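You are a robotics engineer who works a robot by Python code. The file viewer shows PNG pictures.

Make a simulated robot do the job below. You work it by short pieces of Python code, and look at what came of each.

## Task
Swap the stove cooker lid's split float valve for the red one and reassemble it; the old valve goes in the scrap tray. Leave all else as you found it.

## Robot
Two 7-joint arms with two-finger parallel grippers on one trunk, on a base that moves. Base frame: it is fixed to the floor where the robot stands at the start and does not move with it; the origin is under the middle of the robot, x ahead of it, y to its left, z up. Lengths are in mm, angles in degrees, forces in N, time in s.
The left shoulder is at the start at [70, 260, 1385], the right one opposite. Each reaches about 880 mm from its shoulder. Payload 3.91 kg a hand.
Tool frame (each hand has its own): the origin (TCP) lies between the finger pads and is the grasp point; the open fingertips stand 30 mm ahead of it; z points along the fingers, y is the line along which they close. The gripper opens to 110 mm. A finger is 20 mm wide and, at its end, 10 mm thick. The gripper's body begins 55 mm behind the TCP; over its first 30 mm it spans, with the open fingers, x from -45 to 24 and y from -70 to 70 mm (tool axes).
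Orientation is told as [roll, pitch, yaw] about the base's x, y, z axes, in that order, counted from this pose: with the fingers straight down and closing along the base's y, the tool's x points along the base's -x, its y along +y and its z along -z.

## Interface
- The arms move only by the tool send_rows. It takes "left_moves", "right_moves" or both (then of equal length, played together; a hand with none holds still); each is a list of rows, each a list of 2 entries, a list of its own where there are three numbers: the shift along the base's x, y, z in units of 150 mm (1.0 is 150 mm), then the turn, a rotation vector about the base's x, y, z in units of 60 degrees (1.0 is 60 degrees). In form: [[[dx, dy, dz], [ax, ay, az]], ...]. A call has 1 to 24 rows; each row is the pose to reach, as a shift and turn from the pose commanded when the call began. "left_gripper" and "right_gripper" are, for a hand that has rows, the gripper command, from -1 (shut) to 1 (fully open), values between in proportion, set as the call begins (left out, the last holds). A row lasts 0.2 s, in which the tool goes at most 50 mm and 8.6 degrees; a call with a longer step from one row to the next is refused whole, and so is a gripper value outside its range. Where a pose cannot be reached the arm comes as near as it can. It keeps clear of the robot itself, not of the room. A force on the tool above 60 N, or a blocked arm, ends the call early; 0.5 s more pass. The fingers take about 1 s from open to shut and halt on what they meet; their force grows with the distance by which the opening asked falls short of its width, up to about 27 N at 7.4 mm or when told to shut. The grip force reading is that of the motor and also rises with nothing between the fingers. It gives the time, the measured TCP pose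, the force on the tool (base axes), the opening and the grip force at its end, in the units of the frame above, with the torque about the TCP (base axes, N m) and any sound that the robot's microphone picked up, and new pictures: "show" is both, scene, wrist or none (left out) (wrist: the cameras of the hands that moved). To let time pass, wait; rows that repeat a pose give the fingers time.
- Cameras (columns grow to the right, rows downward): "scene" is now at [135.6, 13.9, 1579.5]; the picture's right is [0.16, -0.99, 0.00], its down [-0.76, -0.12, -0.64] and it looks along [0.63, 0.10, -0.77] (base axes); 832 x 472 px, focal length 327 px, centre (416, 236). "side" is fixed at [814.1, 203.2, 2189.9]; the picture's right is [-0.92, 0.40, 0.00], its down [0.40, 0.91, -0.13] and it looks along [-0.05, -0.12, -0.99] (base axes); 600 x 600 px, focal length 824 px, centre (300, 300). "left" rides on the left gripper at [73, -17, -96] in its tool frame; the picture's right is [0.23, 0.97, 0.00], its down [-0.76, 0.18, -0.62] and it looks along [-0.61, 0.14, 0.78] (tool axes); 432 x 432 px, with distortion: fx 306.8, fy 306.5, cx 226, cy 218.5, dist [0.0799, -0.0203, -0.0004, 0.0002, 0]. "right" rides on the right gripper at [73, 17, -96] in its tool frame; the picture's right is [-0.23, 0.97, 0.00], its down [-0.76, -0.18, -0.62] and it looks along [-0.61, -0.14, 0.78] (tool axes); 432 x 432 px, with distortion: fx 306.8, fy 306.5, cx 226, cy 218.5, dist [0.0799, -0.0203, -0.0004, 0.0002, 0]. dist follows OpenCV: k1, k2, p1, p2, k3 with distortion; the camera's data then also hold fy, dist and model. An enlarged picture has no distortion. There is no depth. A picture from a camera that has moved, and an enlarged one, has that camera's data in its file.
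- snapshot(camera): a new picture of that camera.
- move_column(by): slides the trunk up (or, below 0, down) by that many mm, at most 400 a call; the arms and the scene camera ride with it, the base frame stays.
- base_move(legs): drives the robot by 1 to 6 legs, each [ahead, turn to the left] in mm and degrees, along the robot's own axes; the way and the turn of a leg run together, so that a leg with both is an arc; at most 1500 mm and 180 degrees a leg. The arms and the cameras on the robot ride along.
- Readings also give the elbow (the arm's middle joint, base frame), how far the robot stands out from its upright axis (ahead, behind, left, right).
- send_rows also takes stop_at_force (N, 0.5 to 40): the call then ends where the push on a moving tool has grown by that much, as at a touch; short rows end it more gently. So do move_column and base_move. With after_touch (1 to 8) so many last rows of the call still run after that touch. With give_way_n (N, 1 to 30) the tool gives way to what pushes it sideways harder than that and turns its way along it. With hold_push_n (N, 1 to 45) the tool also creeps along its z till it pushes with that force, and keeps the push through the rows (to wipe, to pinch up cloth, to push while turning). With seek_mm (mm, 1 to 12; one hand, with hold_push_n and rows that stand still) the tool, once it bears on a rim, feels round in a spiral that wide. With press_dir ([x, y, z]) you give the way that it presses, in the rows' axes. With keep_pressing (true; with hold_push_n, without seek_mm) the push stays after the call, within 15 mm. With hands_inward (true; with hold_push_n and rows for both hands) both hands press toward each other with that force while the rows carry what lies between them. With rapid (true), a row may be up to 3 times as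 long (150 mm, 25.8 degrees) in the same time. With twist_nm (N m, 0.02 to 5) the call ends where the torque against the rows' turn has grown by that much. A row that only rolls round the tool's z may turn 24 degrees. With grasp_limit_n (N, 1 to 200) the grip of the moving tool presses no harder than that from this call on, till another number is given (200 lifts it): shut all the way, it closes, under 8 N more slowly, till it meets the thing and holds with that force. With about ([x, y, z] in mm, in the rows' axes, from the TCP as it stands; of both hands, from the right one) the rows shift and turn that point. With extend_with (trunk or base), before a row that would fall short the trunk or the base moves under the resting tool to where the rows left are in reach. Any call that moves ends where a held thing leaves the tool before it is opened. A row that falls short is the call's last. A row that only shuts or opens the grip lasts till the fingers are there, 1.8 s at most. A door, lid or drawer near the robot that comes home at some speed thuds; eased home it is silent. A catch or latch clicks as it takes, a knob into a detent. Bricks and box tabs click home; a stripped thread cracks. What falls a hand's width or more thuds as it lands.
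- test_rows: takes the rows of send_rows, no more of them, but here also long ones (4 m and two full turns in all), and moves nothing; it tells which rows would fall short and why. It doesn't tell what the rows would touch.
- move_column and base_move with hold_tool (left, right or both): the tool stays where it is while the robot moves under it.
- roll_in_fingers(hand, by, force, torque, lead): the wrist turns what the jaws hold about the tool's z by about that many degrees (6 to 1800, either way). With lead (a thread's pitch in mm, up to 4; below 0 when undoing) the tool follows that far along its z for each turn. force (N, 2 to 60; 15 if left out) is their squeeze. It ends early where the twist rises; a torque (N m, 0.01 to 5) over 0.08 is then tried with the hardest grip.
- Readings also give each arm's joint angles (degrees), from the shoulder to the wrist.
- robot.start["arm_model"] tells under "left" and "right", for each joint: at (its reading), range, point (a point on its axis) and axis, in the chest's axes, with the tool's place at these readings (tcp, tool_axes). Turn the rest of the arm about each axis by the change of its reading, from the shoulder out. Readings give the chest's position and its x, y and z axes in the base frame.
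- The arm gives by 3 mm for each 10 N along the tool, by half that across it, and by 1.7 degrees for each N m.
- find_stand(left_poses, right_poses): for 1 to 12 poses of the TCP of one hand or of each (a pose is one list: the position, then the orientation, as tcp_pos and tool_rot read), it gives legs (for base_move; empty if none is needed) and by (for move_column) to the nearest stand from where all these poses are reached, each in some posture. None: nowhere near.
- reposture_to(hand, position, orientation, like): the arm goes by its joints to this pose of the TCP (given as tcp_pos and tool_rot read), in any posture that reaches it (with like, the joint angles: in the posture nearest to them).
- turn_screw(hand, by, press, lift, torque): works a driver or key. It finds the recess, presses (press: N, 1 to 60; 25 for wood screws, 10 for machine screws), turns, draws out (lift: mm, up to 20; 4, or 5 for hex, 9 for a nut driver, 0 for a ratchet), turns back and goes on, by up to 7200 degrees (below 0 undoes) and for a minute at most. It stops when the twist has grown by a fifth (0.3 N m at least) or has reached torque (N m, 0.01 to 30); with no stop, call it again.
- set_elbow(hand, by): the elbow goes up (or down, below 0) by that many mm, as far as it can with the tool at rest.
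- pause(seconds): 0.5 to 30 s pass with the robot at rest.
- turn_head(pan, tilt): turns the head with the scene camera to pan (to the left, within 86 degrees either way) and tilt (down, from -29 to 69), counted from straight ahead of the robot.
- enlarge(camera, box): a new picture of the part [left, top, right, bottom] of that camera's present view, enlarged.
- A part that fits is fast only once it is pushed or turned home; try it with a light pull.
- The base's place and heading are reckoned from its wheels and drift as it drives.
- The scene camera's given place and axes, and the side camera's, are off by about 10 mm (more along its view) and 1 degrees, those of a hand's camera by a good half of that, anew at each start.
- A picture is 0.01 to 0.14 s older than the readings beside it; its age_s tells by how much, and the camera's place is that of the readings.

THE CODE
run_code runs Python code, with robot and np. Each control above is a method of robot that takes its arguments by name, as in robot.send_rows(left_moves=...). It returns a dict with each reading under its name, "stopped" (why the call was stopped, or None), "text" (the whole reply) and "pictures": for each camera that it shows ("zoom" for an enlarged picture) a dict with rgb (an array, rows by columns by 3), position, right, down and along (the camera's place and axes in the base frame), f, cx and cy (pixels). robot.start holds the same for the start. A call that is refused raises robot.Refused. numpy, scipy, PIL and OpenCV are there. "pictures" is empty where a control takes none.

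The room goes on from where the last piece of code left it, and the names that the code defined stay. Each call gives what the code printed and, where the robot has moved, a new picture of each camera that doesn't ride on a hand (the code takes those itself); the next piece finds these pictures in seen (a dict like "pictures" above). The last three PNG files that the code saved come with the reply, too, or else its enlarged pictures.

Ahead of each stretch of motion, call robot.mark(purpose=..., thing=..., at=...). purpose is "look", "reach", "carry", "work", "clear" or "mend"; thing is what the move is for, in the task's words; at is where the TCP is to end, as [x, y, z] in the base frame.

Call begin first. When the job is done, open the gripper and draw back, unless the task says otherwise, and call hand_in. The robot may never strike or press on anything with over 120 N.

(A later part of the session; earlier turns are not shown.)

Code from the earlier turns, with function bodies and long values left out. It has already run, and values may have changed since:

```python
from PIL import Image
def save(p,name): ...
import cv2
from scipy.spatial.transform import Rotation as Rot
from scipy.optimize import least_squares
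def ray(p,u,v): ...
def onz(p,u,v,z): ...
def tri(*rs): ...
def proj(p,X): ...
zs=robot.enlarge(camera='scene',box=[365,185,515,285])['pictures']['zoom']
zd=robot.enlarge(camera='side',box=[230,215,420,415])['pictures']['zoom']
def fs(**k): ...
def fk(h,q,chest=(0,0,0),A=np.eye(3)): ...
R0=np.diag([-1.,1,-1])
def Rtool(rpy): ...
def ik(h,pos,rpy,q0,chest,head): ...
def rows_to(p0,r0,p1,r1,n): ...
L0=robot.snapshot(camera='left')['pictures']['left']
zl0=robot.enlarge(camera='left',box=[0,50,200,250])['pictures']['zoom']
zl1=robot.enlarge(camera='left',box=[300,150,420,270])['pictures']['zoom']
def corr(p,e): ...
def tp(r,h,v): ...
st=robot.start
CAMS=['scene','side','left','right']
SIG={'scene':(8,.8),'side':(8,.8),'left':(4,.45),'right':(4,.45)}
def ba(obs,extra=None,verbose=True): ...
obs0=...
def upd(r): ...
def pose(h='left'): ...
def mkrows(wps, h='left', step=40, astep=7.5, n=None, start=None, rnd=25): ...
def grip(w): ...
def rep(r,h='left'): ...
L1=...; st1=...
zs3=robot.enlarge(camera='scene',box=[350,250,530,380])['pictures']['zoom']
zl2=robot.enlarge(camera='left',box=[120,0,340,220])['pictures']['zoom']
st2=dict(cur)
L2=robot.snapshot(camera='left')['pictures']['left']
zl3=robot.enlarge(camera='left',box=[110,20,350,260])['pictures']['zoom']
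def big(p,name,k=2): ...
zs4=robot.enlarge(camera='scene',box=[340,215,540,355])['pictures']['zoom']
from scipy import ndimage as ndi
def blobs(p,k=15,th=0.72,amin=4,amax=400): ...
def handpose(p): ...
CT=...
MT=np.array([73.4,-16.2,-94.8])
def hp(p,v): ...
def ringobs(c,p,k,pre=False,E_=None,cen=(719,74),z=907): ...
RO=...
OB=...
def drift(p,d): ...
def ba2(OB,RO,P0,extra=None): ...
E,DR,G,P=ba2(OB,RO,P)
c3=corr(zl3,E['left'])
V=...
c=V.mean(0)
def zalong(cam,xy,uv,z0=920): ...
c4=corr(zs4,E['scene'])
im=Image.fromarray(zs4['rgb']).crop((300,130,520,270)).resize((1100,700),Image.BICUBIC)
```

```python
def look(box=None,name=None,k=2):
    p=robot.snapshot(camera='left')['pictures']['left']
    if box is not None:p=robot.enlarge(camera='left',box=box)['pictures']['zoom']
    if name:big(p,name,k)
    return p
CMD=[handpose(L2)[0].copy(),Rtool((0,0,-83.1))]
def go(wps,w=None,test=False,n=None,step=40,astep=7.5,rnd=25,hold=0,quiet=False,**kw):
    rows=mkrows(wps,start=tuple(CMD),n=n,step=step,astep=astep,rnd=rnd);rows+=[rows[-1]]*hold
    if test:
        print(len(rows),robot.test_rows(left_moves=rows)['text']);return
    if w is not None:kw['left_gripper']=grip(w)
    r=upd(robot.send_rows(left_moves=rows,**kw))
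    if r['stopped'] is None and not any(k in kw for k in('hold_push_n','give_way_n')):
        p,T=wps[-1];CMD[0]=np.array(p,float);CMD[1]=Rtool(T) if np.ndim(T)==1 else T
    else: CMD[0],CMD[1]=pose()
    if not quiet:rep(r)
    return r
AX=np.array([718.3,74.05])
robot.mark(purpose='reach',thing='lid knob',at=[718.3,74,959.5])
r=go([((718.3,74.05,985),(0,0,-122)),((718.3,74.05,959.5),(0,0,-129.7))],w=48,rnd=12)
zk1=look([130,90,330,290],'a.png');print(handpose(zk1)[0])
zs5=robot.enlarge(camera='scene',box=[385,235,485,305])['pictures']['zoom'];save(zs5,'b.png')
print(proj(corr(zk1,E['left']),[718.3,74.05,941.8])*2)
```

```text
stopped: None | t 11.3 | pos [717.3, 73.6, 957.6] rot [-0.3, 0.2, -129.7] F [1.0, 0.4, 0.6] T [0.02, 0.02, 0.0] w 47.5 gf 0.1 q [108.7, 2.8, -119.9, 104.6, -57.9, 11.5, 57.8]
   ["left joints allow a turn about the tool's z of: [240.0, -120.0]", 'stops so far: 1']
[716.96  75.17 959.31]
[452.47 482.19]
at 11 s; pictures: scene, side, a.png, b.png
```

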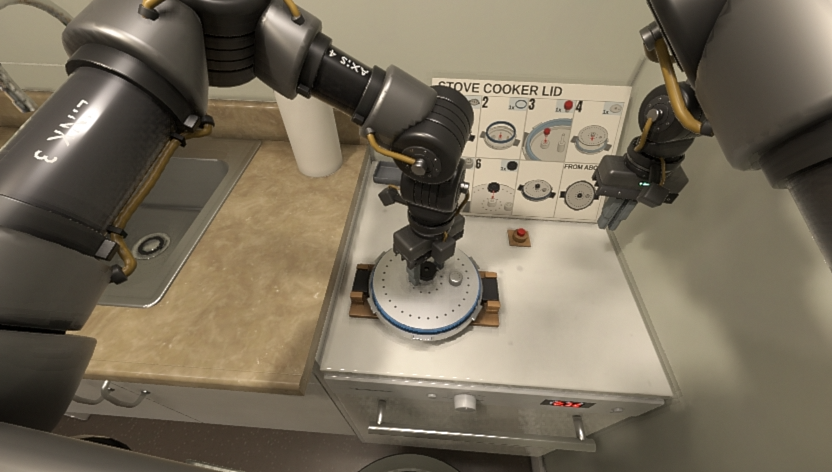

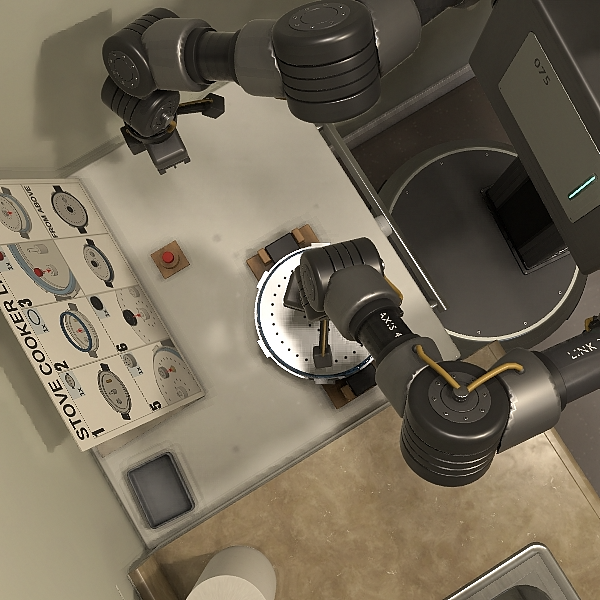

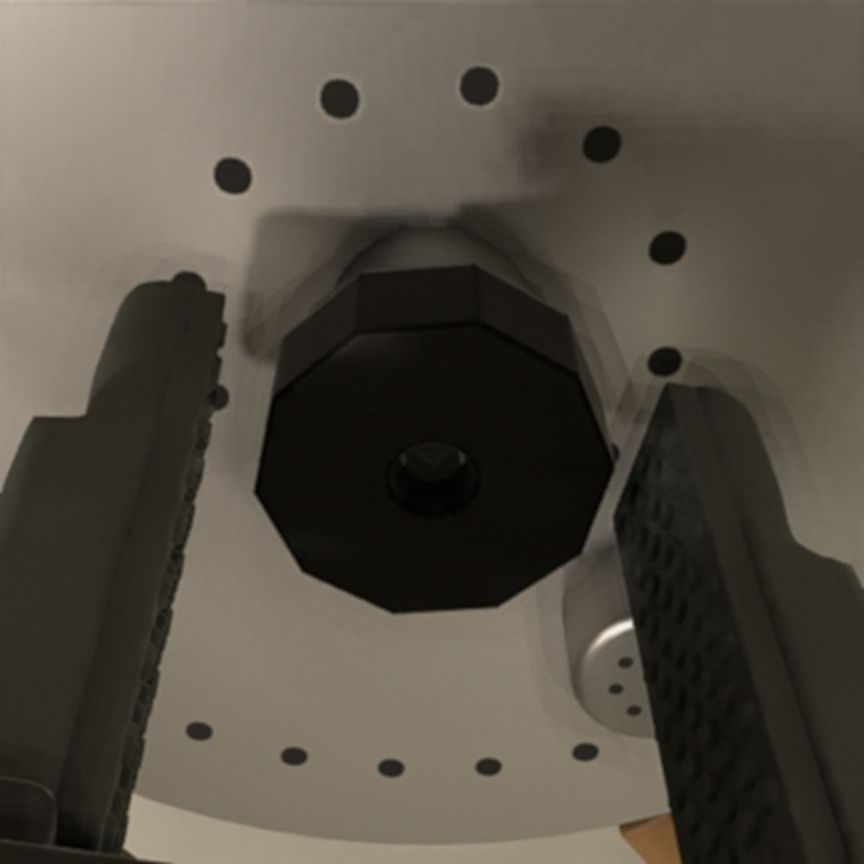

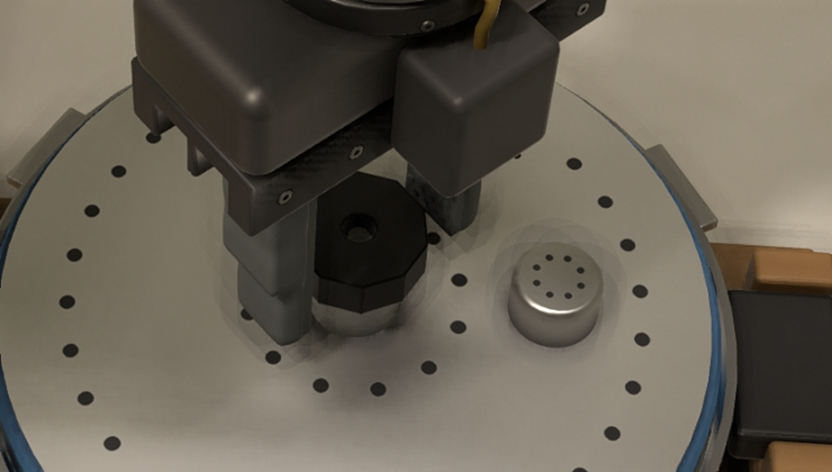

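```python
def toolcam(p):
    q=dict(p);q['position']=MT.copy();q['right'],q['down'],q['along']=CT.T
    return corr(q,E['left'])
def worldcam(p,o,T):
    q=toolcam(p);q['position']=o+T@q['position']
    for k in('right','down','along'):q[k]=T@q[k]
    return q
def ringX(g):
    a=np.radians(g[5]+11.25*np.arange(32));b=np.radians(g[6]+30*np.arange(12))
    return np.r_[np.c_[g[0]+g[3]*np.cos(a),g[1]+g[3]*np.sin(a),np.full(32,g[2])],np.c_[g[0]+g[4]*np.cos(b),g[1]+g[4]*np.sin(b),np.full(12,g[2])]]
def pnp(p,g=None,k=25,tol=9,amax=900):
    # true tool pose relative to the plate from its holes
    X=ringX(G if g is None else g);o,T=handpose(p);b=blobs(p,k,amax=amax)+.5
    pr=proj(worldcam(p,o,T),X);d=np.linalg.norm(pr[:,None]-b[None],axis=2);j=d.argmin(1);ok=d.min(1)<tol
    f=lambda x:np.r_[((proj(worldcam(p,o+x[:3],Rot.from_rotvec(np.radians(x[3:])).as_matrix()@T),X[ok])-b[j[ok]])/.4).ravel(),x[:3]/3,x[3:]/.5]
    s=least_squares(f,np.zeros(6),loss='cauchy');x=s.x
    T2=Rot.from_rotvec(np.radians(x[3:])).as_matrix()@T
    print('pnp n',ok.sum(),'med',np.median(np.abs(s.fun[:-6])*.4).round(2),'tcp',o+x[:3],'rpy',Rot.from_matrix(T2@R0.T).as_euler('xyz',degrees=True),'tip',o+x[:3]+30*T2[:,2])
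    return o+x[:3],T2
pk=look()
o,T=pnp(pk,k=17,tol=6);pnp(zk1)
tc=toolcam(zk1)
print('knob in tool',onz(tc,434/2,477/2,17.7),T.T@(np.r_[AX,941.8]-o))
print('fingers',onz(tc,224/2,294/2,30),onz(tc,667/2,384/2,30),onz(tc,613/2,520/2,30))
```

```text
pnp n 30 med 0.06 tcp [718.58  73.79 959.31] rpy [  -0.34    0.05 -129.68] tip [718.46  73.93 929.31]
pnp n 9 med 0.05 tcp [718.52  73.81 959.3 ] rpy [  -0.29    0.05 -129.67] tip [718.42  73.93 929.3 ]
knob in tool [ 0.05 -0.16 17.7 ] [ 0.   -0.27 17.51]
fingers [  9.73 -24.9   30.  ] [ 9.47 24.15 30.  ] [-9.65 24.08 30.  ]
at 11 s; pictures: none, as the robot has not moved
```

```python
robot.mark(purpose='work',thing='lid knob',at=[718.3,74,961])
r=upd(robot.roll_in_fingers(hand='left',by=-360,force=20,torque=1.0,lead=-1.5));rep(r)
pk=look();o,T=pnp(pk,k=17,tol=6)
zk2=look([130,90,330,290],'a.png')
zs5=robot.enlarge(camera='scene',box=[385,235,485,305])['pictures']['zoom'];save(zs5,'b.png')
```

```text
stopped: None | t 42.8 | pos [717.6, 74.1, 959.5] rot [-0.6, 0.1, -129.9] F [-0.2, 0.4, -1.0] T [-0.04, 0.0, 0.02] w 56.9 gf 0.1 q [97.8, 6.8, -103.6, 102.0, -76.3, 5.4, 52.6]
   ['stops so far: 1', 'fingers rolled: -360.0', 'strokes: 4']
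pnp n 23 med 0.04 tcp [718.87  73.95 960.94] rpy [  -0.47   -0.03 -129.92] tip [718.67  74.09 930.94]
at 43 s; pictures: scene, side, a.png, b.png
```

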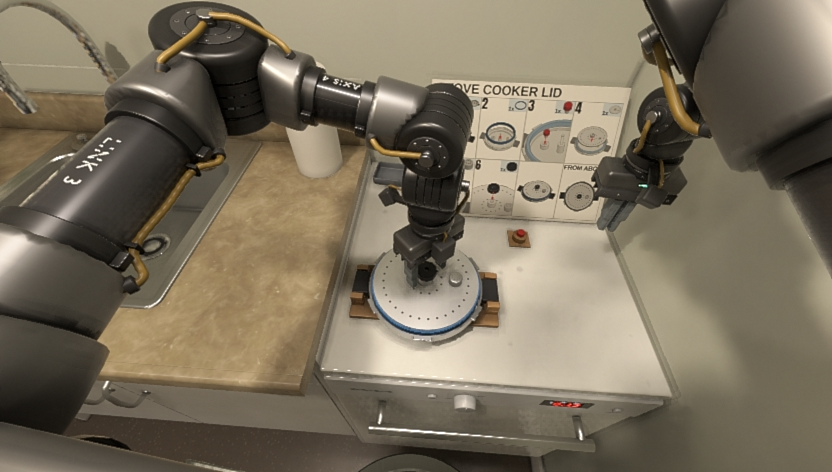

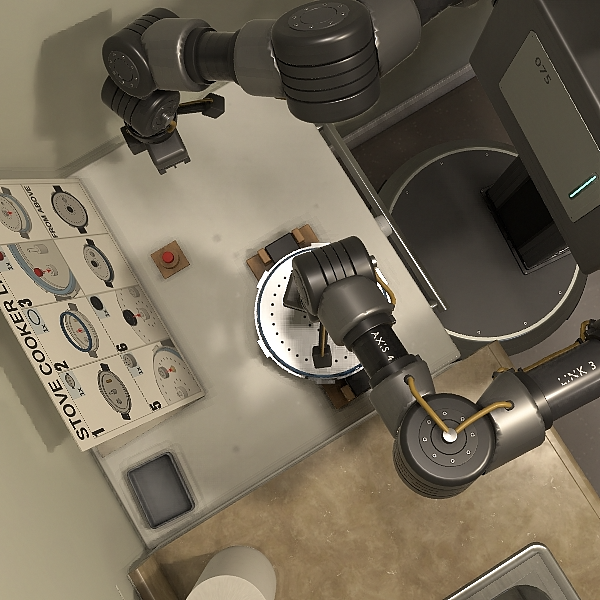

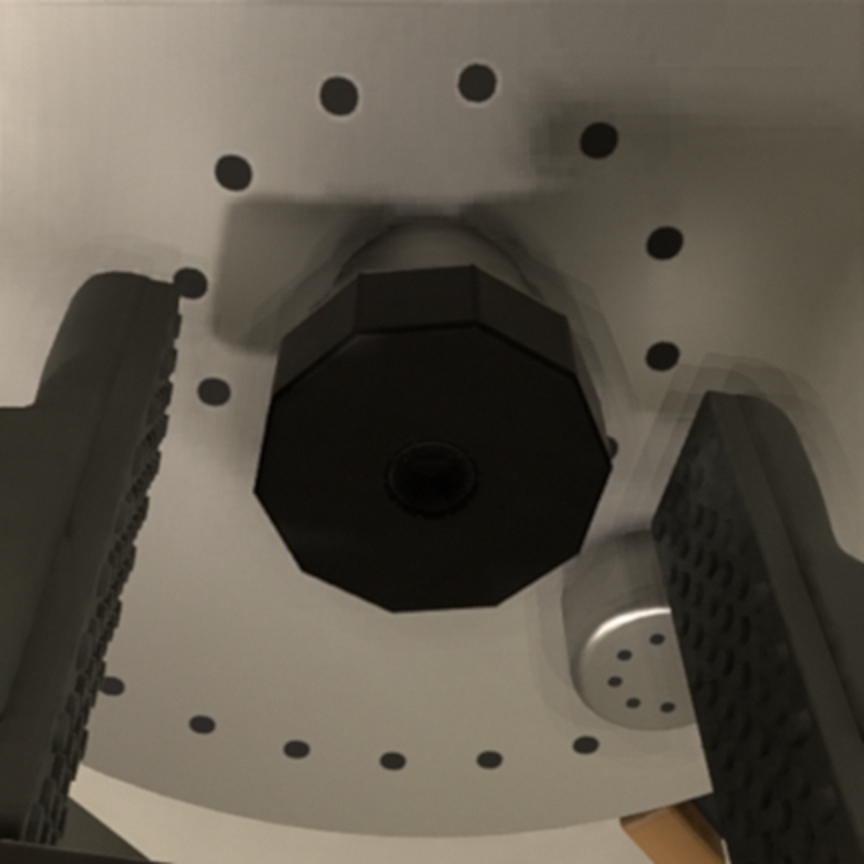

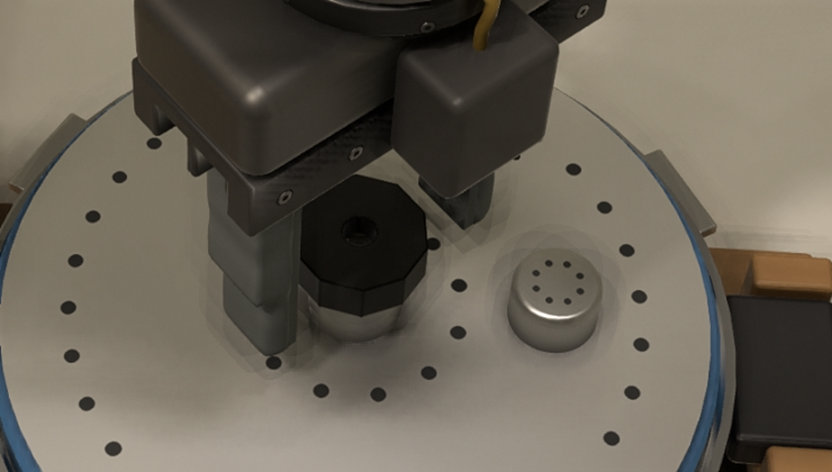

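```python
robot.mark(purpose='work',thing='lid knob',at=[718.3,74,970])
r=upd(robot.roll_in_fingers(hand='left',by=-1800,force=20,torque=1.0,lead=-1.5));rep(r)
pk=look();o,T=pnp(pk,k=17,tol=6)
zk3=look([130,90,330,290],'a.png')
zs5=robot.enlarge(camera='scene',box=[385,235,485,305])['pictures']['zoom'];save(zs5,'b.png')
```

```text
stopped: None | t 113.7 | pos [718.7, 74.1, 962.5] rot [-0.3, 0.7, -29.8] F [0.2, 0.8, 0.9] T [0.01, 0.0, 0.01] w 57.2 gf 0.0 q [93.7, 7.7, -96.2, 100.9, -83.8, 3.2, 150.9]
   ['stops so far: 1', 'fingers rolled: -1000.0', 'strokes: 7']
pnp n 31 med 0.05 tcp [718.23  74.28 964.12] rpy [ -0.18   0.64 -29.8 ] tip [717.88  74.36 934.12]
at 114 s; pictures: scene, side, a.png, b.png
```

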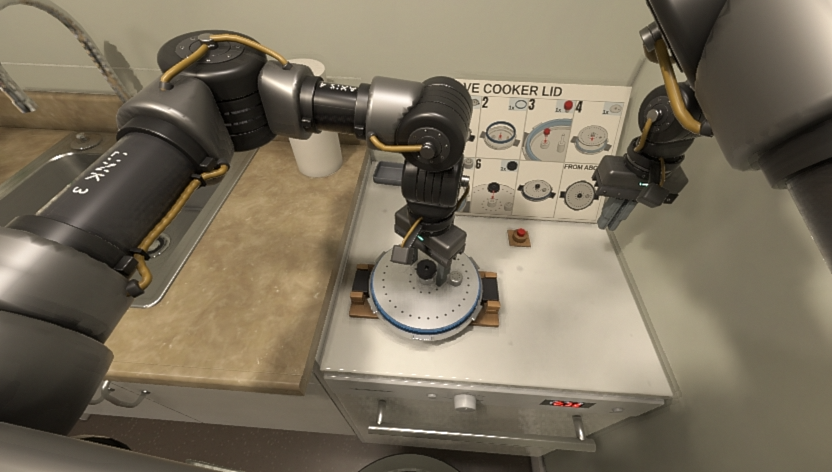

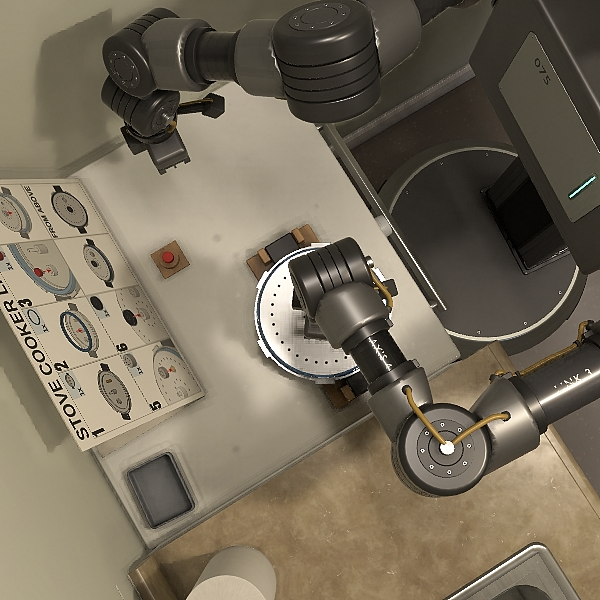

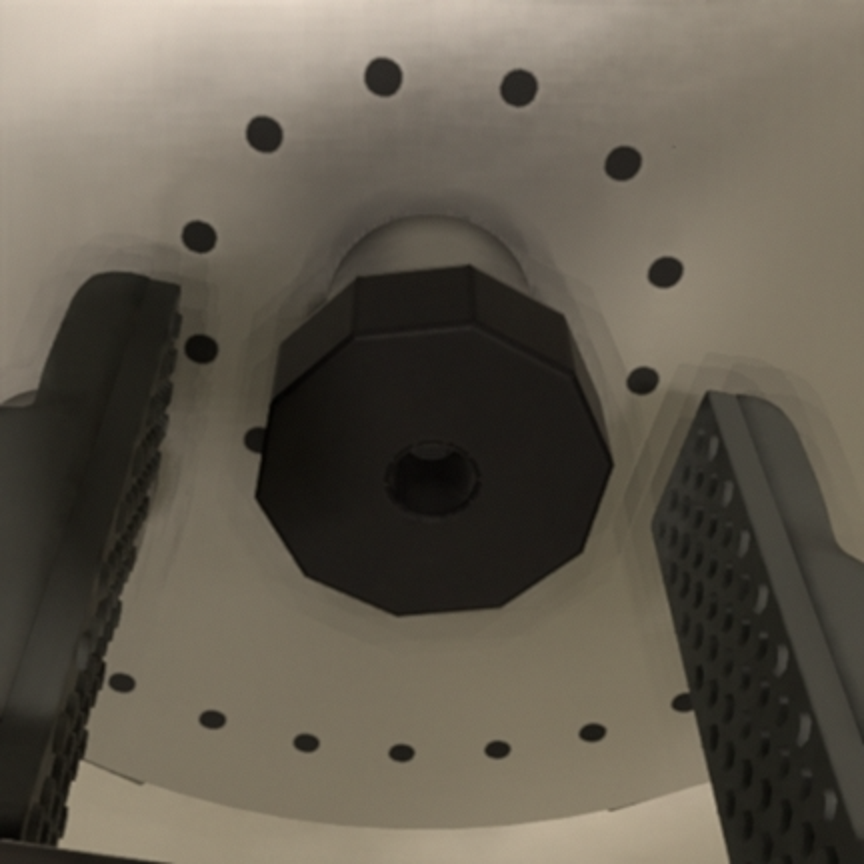

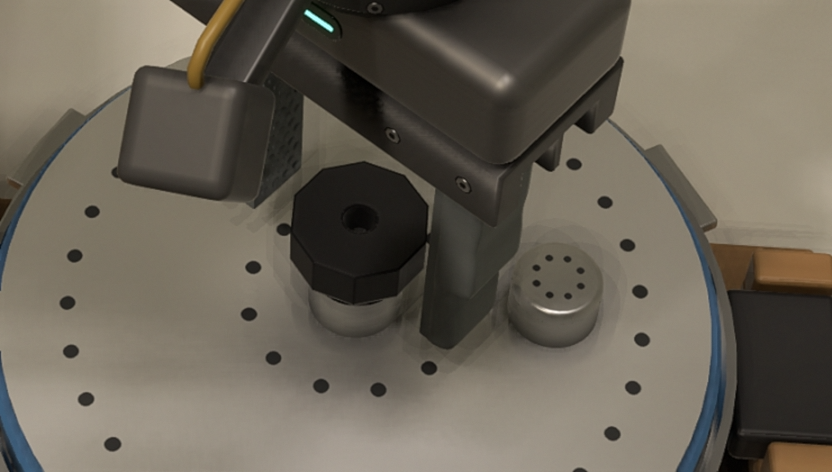

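```python
robot.mark(purpose='work',thing='lid knob',at=[718.3,74,970])
r=upd(robot.roll_in_fingers(hand='left',by=-1800,force=20,torque=1.0,lead=-1.25));rep(r)
pk=look();o,T=pnp(pk,k=17,tol=6)
zk3=look([130,90,330,290],'a.png')
zs5=robot.enlarge(camera='scene',box=[385,235,485,305])['pictures']['zoom'];save(zs5,'b.png')
```

```text
stopped: it has come off its thread and is still held | t 130.7 | pos [718.5, 75.4, 967.5] rot [-0.4, 0.7, -29.8] F [0.2, -0.2, -0.9] T [0.01, -0.01, 0.02] w 37.2 gf 16.2 q [98.6, 7.4, -101.8, 102.3, -77.8, 6.9, 152.5]
   ['stops so far: 1', 'fingers rolled: -180.0', 'strokes: 2', 'stopped: it has come off its thread and is still held']
pnp n 30 med 0.07 tcp [717.55  74.39 969.06] rpy [ -0.33   0.68 -29.9 ] tip [717.16  74.42 939.06]
at 131 s; pictures: scene, side, a.png, b.png
```

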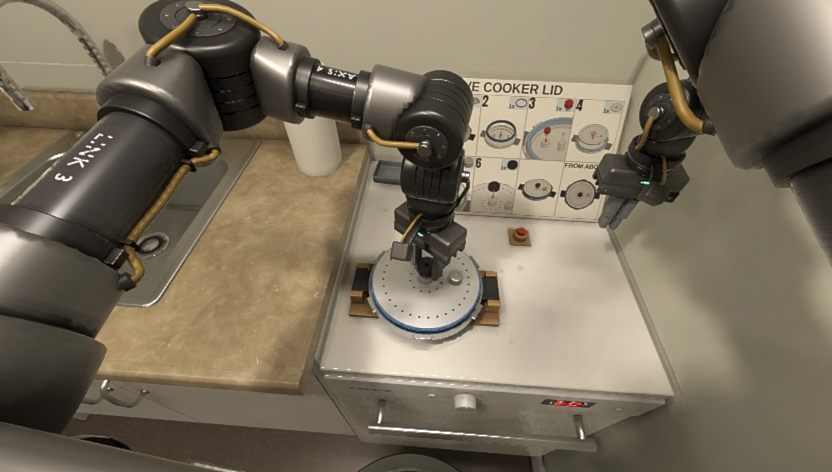

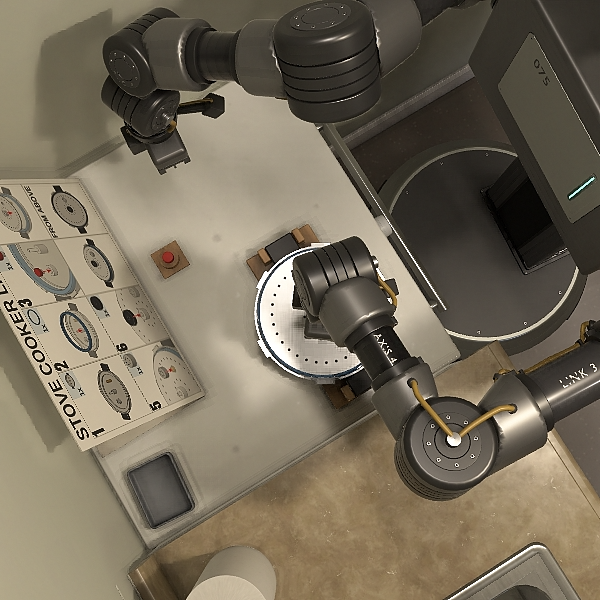

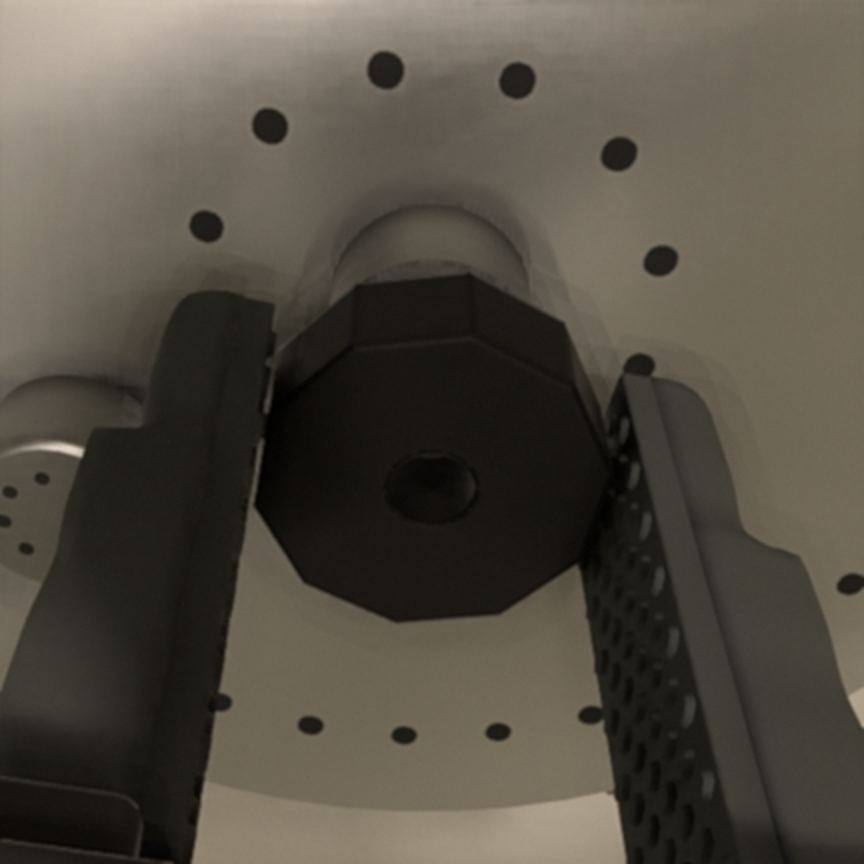

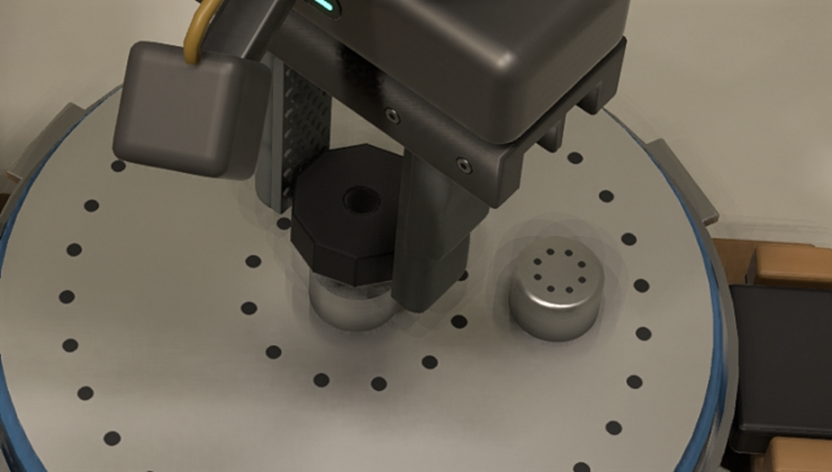

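```python
CMD[0],CMD[1]=o.copy(),T.copy()
KP=np.array([850.,185])
wp=[((717.6,74.4,1000),(0,0,-30)),((KP[0],KP[1],985),(0,0,-30)),((KP[0],KP[1],887),(0,0,-30))]
go(wp,test=True)
robot.mark(purpose='carry',thing='lid knob',at=[850,185,881])
r=go(wp,rnd=22,step=36)
if r['stopped'] is None:
    r=go([((KP[0],KP[1],877),(0,0,-30))],n=5,stop_at_force=3)
    zk4=look([130,90,330,290],'a.png');print(handpose(zk4)[0])
    zs5=robot.enlarge(camera='scene',box=[360,190,510,320])['pictures']['zoom'];save(zs5,'b.png')
```

```text
9 every row is in reach
stopped: None | t 133.1 | pos [851.0, 187.0, 885.4] rot [0.0, 0.1, -29.8] F [-0.3, 0.7, 0.6] T [0.0, -0.01, 0.03] w 37.2 gf 26.1 q [93.7, 11.0, -118.8, 70.9, -64.4, 12.4, 119.5]
   ["left joints allow a turn about the tool's z of: [300.0, -60.0]", 'stops so far: 1']
stopped: stopped in row 3 (left hand): the force on the tool changed by as much as was asked; the commanded pose now lies on the row's line, as far along as the tool got | t 134.3 | pos [850.3, 186.6, 884.4] rot [0.0, 0.1, -29.8] F [1.4, -0.7, 1.0] T [0.03, -0.03, 0.02] w 37.2 gf 26.2 q [93.5, 10.9, -118.9, 70.5, -64.3, 12.4, 119.3]
   ["left joints allow a turn about the tool's z of: [300.0, -60.0]", 'stops so far: 1', "stopped in row 3 (left hand): the force on the tool changed by as much as was asked; the commanded pose now lies on the row's line, as far along as the tool got"]
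[852.61 184.15 883.56]
at 134 s; pictures: scene, side, a.png, b.png
```

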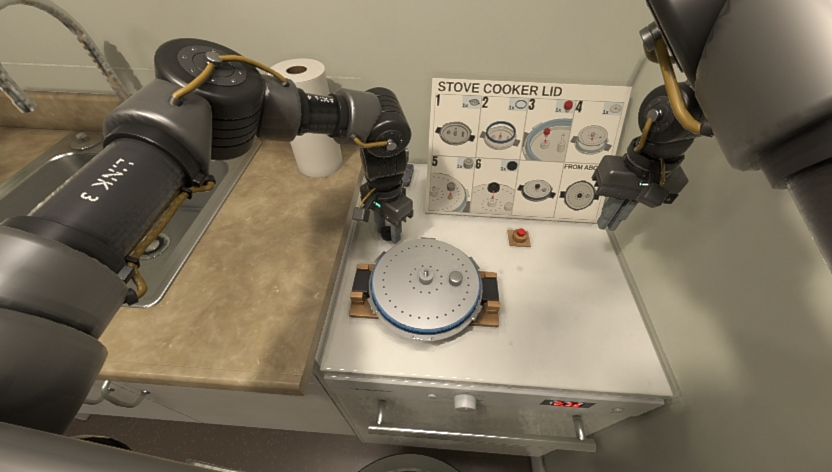

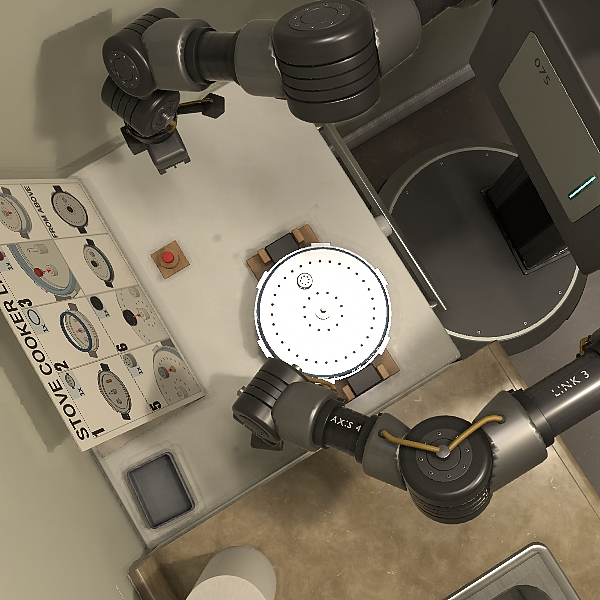

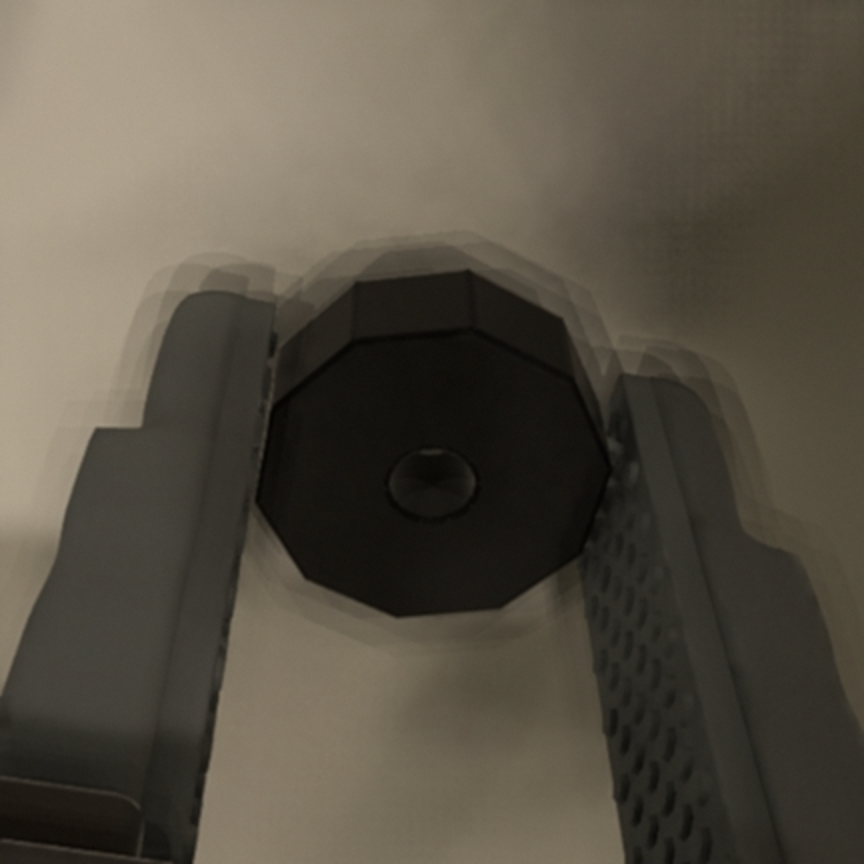

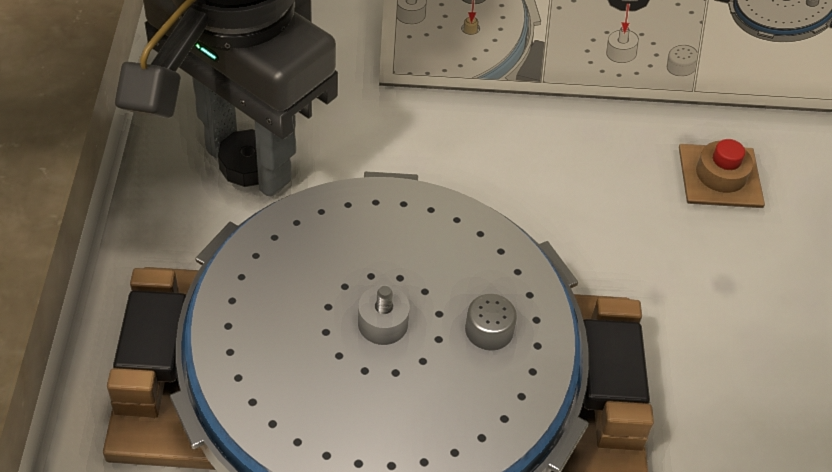

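```python
KPOSE=(np.array([850.5,185.5,884.2]),-30)
def go(wps,w=None,test=False,n=None,step=40,astep=7.5,rnd=25,hold=0,pre=0,quiet=False,**kw):
    rows=mkrows(wps,start=tuple(CMD),n=n,step=step,astep=astep,rnd=rnd);rows=[[[0,0,0],[0,0,0]]]*pre+rows+[rows[-1]]*hold
    if test:
        print(len(rows),robot.test_rows(left_moves=rows)['text']);return
    if w is not None:kw['left_gripper']=grip(w)
    r=upd(robot.send_rows(left_moves=rows,**kw))
    if r['stopped'] is None and not any(k in kw for k in('hold_push_n','give_way_n')):
        p,T=wps[-1];CMD[0]=np.array(p,float);CMD[1]=Rtool(T) if np.ndim(T)==1 else T
    else: CMD[0],CMD[1]=pose()
    if not quiet:rep(r)
    return r
CMD[0]=KPOSE[0].copy();CMD[1]=Rtool((0,0,-30))
zhub=robot.enlarge(camera='scene',box=[405,255,475,300])['pictures']['zoom'];save(zhub,'b.png')
CP=np.array([726.0,19.4])
robot.mark(purpose='reach',thing='perforated cap',at=[726,19.4,942])
wp=[((850.5,185.5,985),(0,0,-30)),((CP[0]+20,CP[1]+10,992),(0,0,-50)),((CP[0],CP[1],968),(0,0,-50))]
r=go(wp,w=47,pre=2,rnd=25,step=38)
pk=look();o,T=pnp(pk,k=17,tol=6)
zc1=look([130,70,330,270],'a.png')
```

```text
stopped: None | t 137.4 | pos [725.8, 18.9, 967.3] rot [0.3, 0.0, -49.7] F [-0.1, 0.1, 0.3] T [-0.01, 0.0, -0.03] w 46.9 gf 0.1 q [103.4, -2.7, -110.1, 94.9, -68.5, 11.5, 135.3]
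   ["left joints allow a turn about the tool's z of: [320.0, -40.0]", 'stops so far: 1']
pnp n 16 med 0.04 tcp [725.22  18.04 968.17] rpy [  0.3    0.03 -49.78] tip [725.33  18.15 938.17]
at 137 s; pictures: scene, side, b.png, a.png
```

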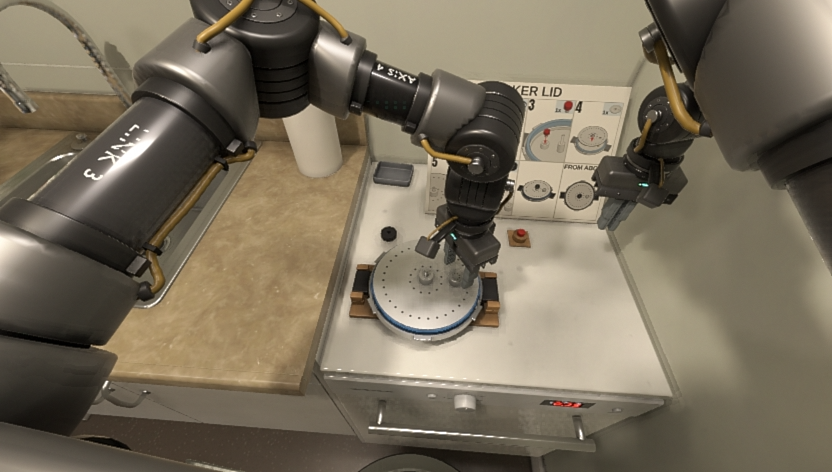

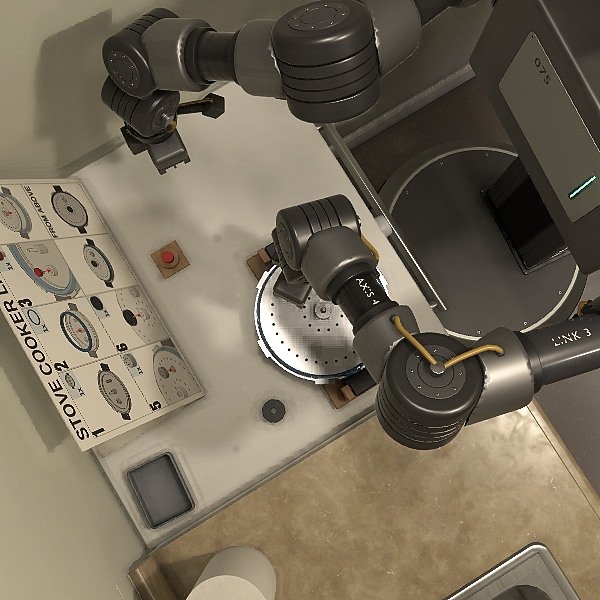

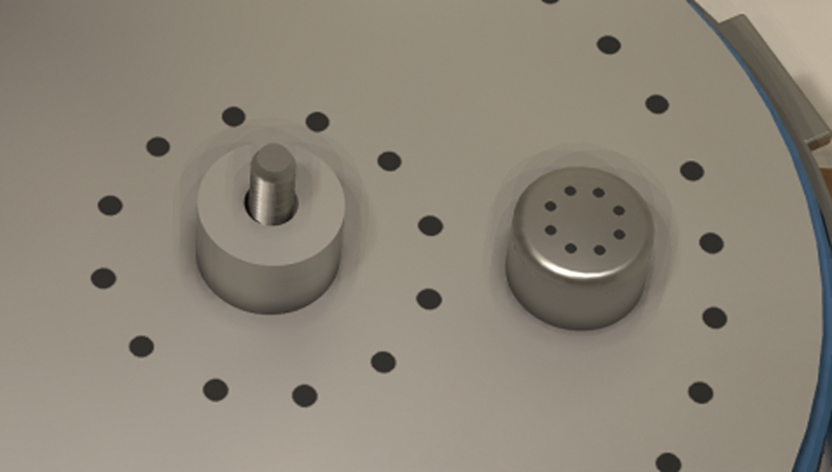

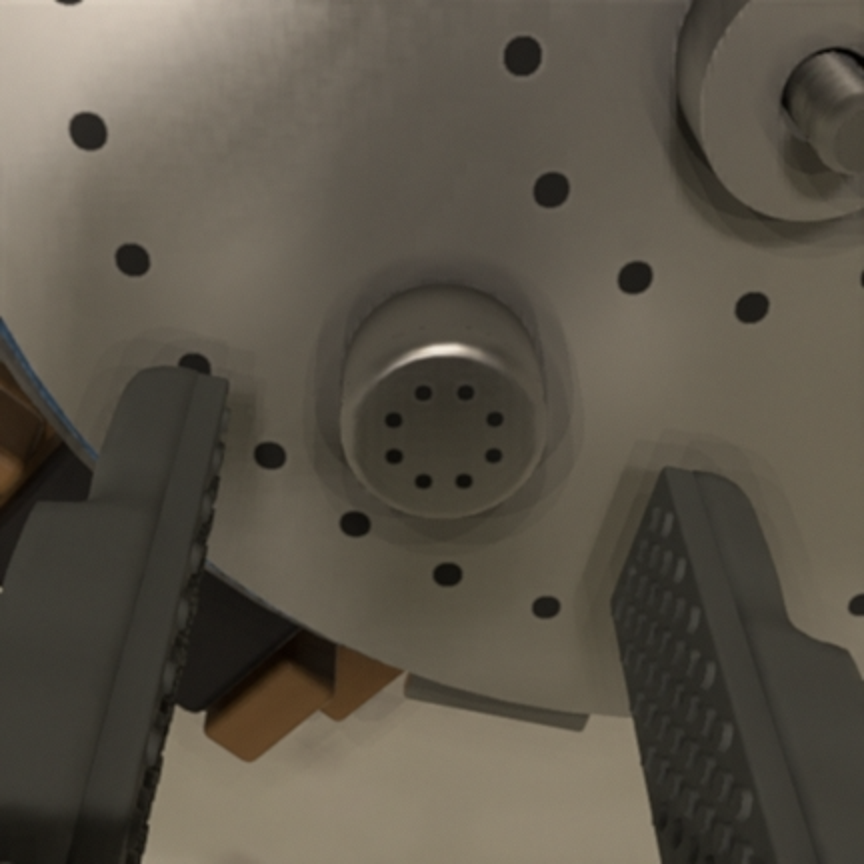

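```python
wc=worldcam(zc1,o,T)
H=np.array([onz(wc,u/2,v/2,924.8) for u,v in [(423.5,393),(466,393),(495,419),(494,456),(464,481.5),(423.5,481.5),(394.5,456.5),(394,420)]]);print(H.mean(0),np.linalg.norm(H-H.mean(0),axis=1))
CP=H.mean(0)[:2]
CMD[0],CMD[1]=o.copy(),T.copy()
robot.mark(purpose='reach',thing='perforated cap',at=[726,19.4,942])
r=go([((CP[0],CP[1],941.5),(0,0,-50))],w=36,n=3)
pk=look();o,T=pnp(pk,k=17,tol=6)
zc2=look([130,90,330,290],'a.png')
print('off',o[:2]+T[:2,2]*22-CP)
if np.linalg.norm(o[:2]+T[:2,2]*22-CP)<1.2:
    r=upd(robot.send_rows(left_moves=[[[0,0,0],[0,0,0]]],left_gripper=-1));rep(r)
    pk=look();oc,Tc=pnp(pk,k=17,tol=6)
    zc3=look([130,90,330,290],'b.png')
```

```text
[726.03  19.48 924.8 ] [6.51 6.47 6.49 6.52 6.53 6.5  6.48 6.48]
stopped: None | t 138.5 | pos [727.3, 21.7, 939.8] rot [-0.5, 0.0, -50.1] F [0.5, 0.4, 0.0] T [0.0, 0.0, 0.0] w 36.0 gf 0.1 q [100.9, -2.7, -112.6, 93.9, -65.9, 9.7, 133.8]
   ["left joints allow a turn about the tool's z of: [320.0, -40.0]", 'stops so far: 1']
pnp n 23 med 0.06 tcp [726.36  20.42 941.5 ] rpy [ -0.38  -0.07 -50.27] tip [726.23  20.26 911.5 ]
off [0.23 0.83]
stopped: None | t 139.3 | pos [727.3, 21.3, 939.8] rot [-0.5, 0.0, -50.1] F [-0.5, -0.4, 0.5] T [0.0, -0.02, -0.02] w 23.7 gf 27.1 q [100.9, -2.8, -112.5, 93.9, -65.9, 9.7, 133.9]
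   ["left joints allow a turn about the tool's z of: [320.0, -40.0]", 'stops so far: 1']
pnp n 23 med 0.05 tcp [726.03  19.89 941.47] rpy [ -0.4   -0.08 -50.38] tip [725.89  19.72 911.47]
at 139 s; pictures: scene, side, a.png, b.png
```

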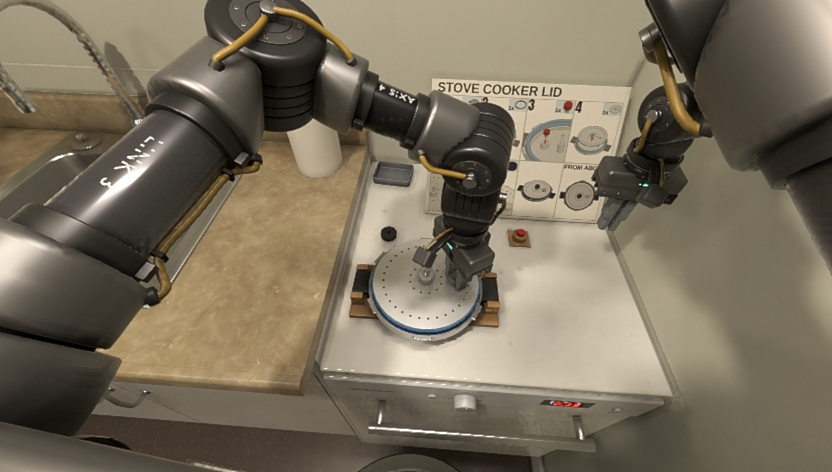

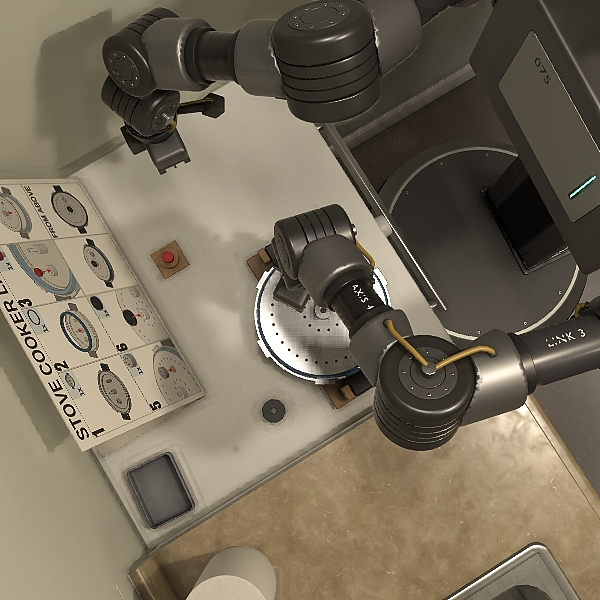

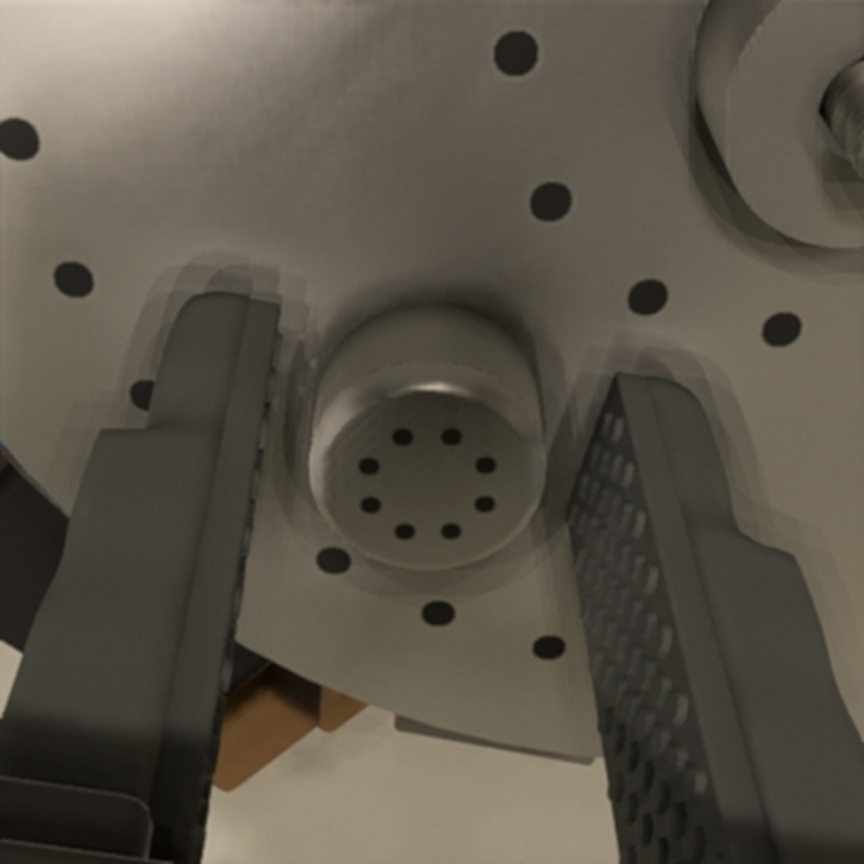

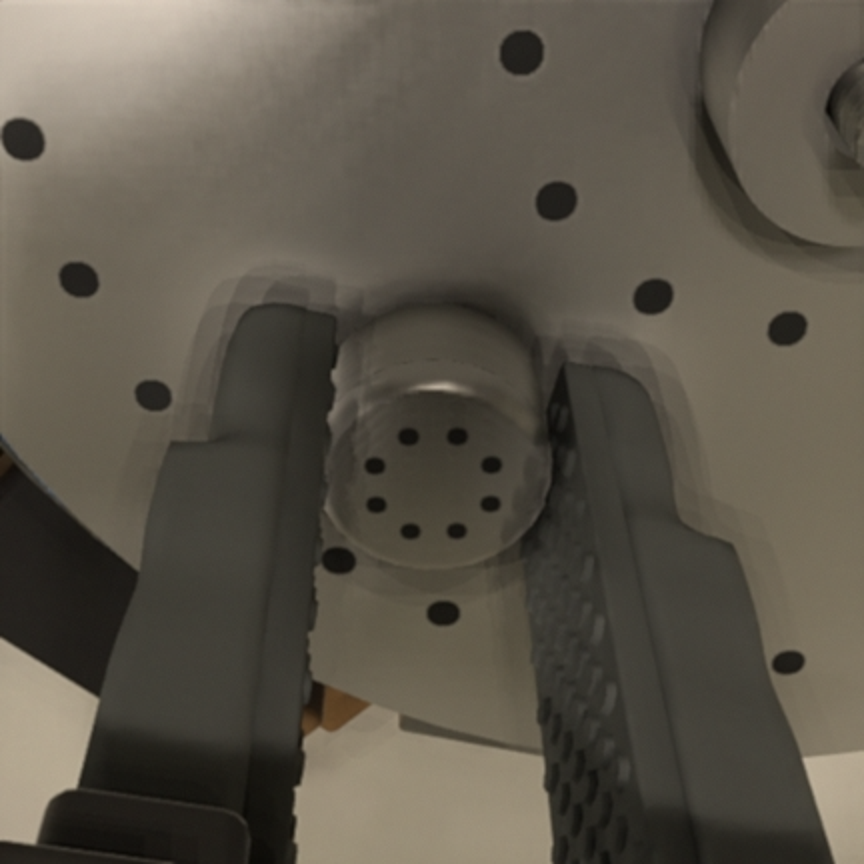

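```python
robot.mark(purpose='work',thing='perforated cap',at=[726,19.5,950])
zb=robot.enlarge(camera='scene',box=[340,225,520,355])['pictures']['zoom']
r=go([(CMD[0]+[0,0,8],CMD[1])],n=4,stop_at_force=22)
pk=look();o,T=pnp(pk,k=17,tol=9)
zc4=look([130,90,330,290],'a.png')
za=robot.enlarge(camera='scene',box=[340,225,520,355])['pictures']['zoom']
Image.fromarray(np.vstack([zb['rgb'],za['rgb']])).save('b.png')
```

```text
stopped: None | t 140.5 | pos [727.6, 20.4, 948.2] rot [-0.5, 0.0, -50.1] F [-0.7, 0.3, 0.8] T [0.0, -0.02, -0.03] w 23.7 gf 26.6 q [101.7, -2.6, -111.9, 94.3, -66.5, 10.4, 134.0]
   ["left joints allow a turn about the tool's z of: [320.0, -40.0]", 'heard: pop', 'stops so far: 1']
pnp n 22 med 0.07 tcp [726.21  19.66 949.73] rpy [ -0.37  -0.04 -50.51] tip [726.08  19.52 919.73]
at 141 s; pictures: scene, side, a.png, b.png
```

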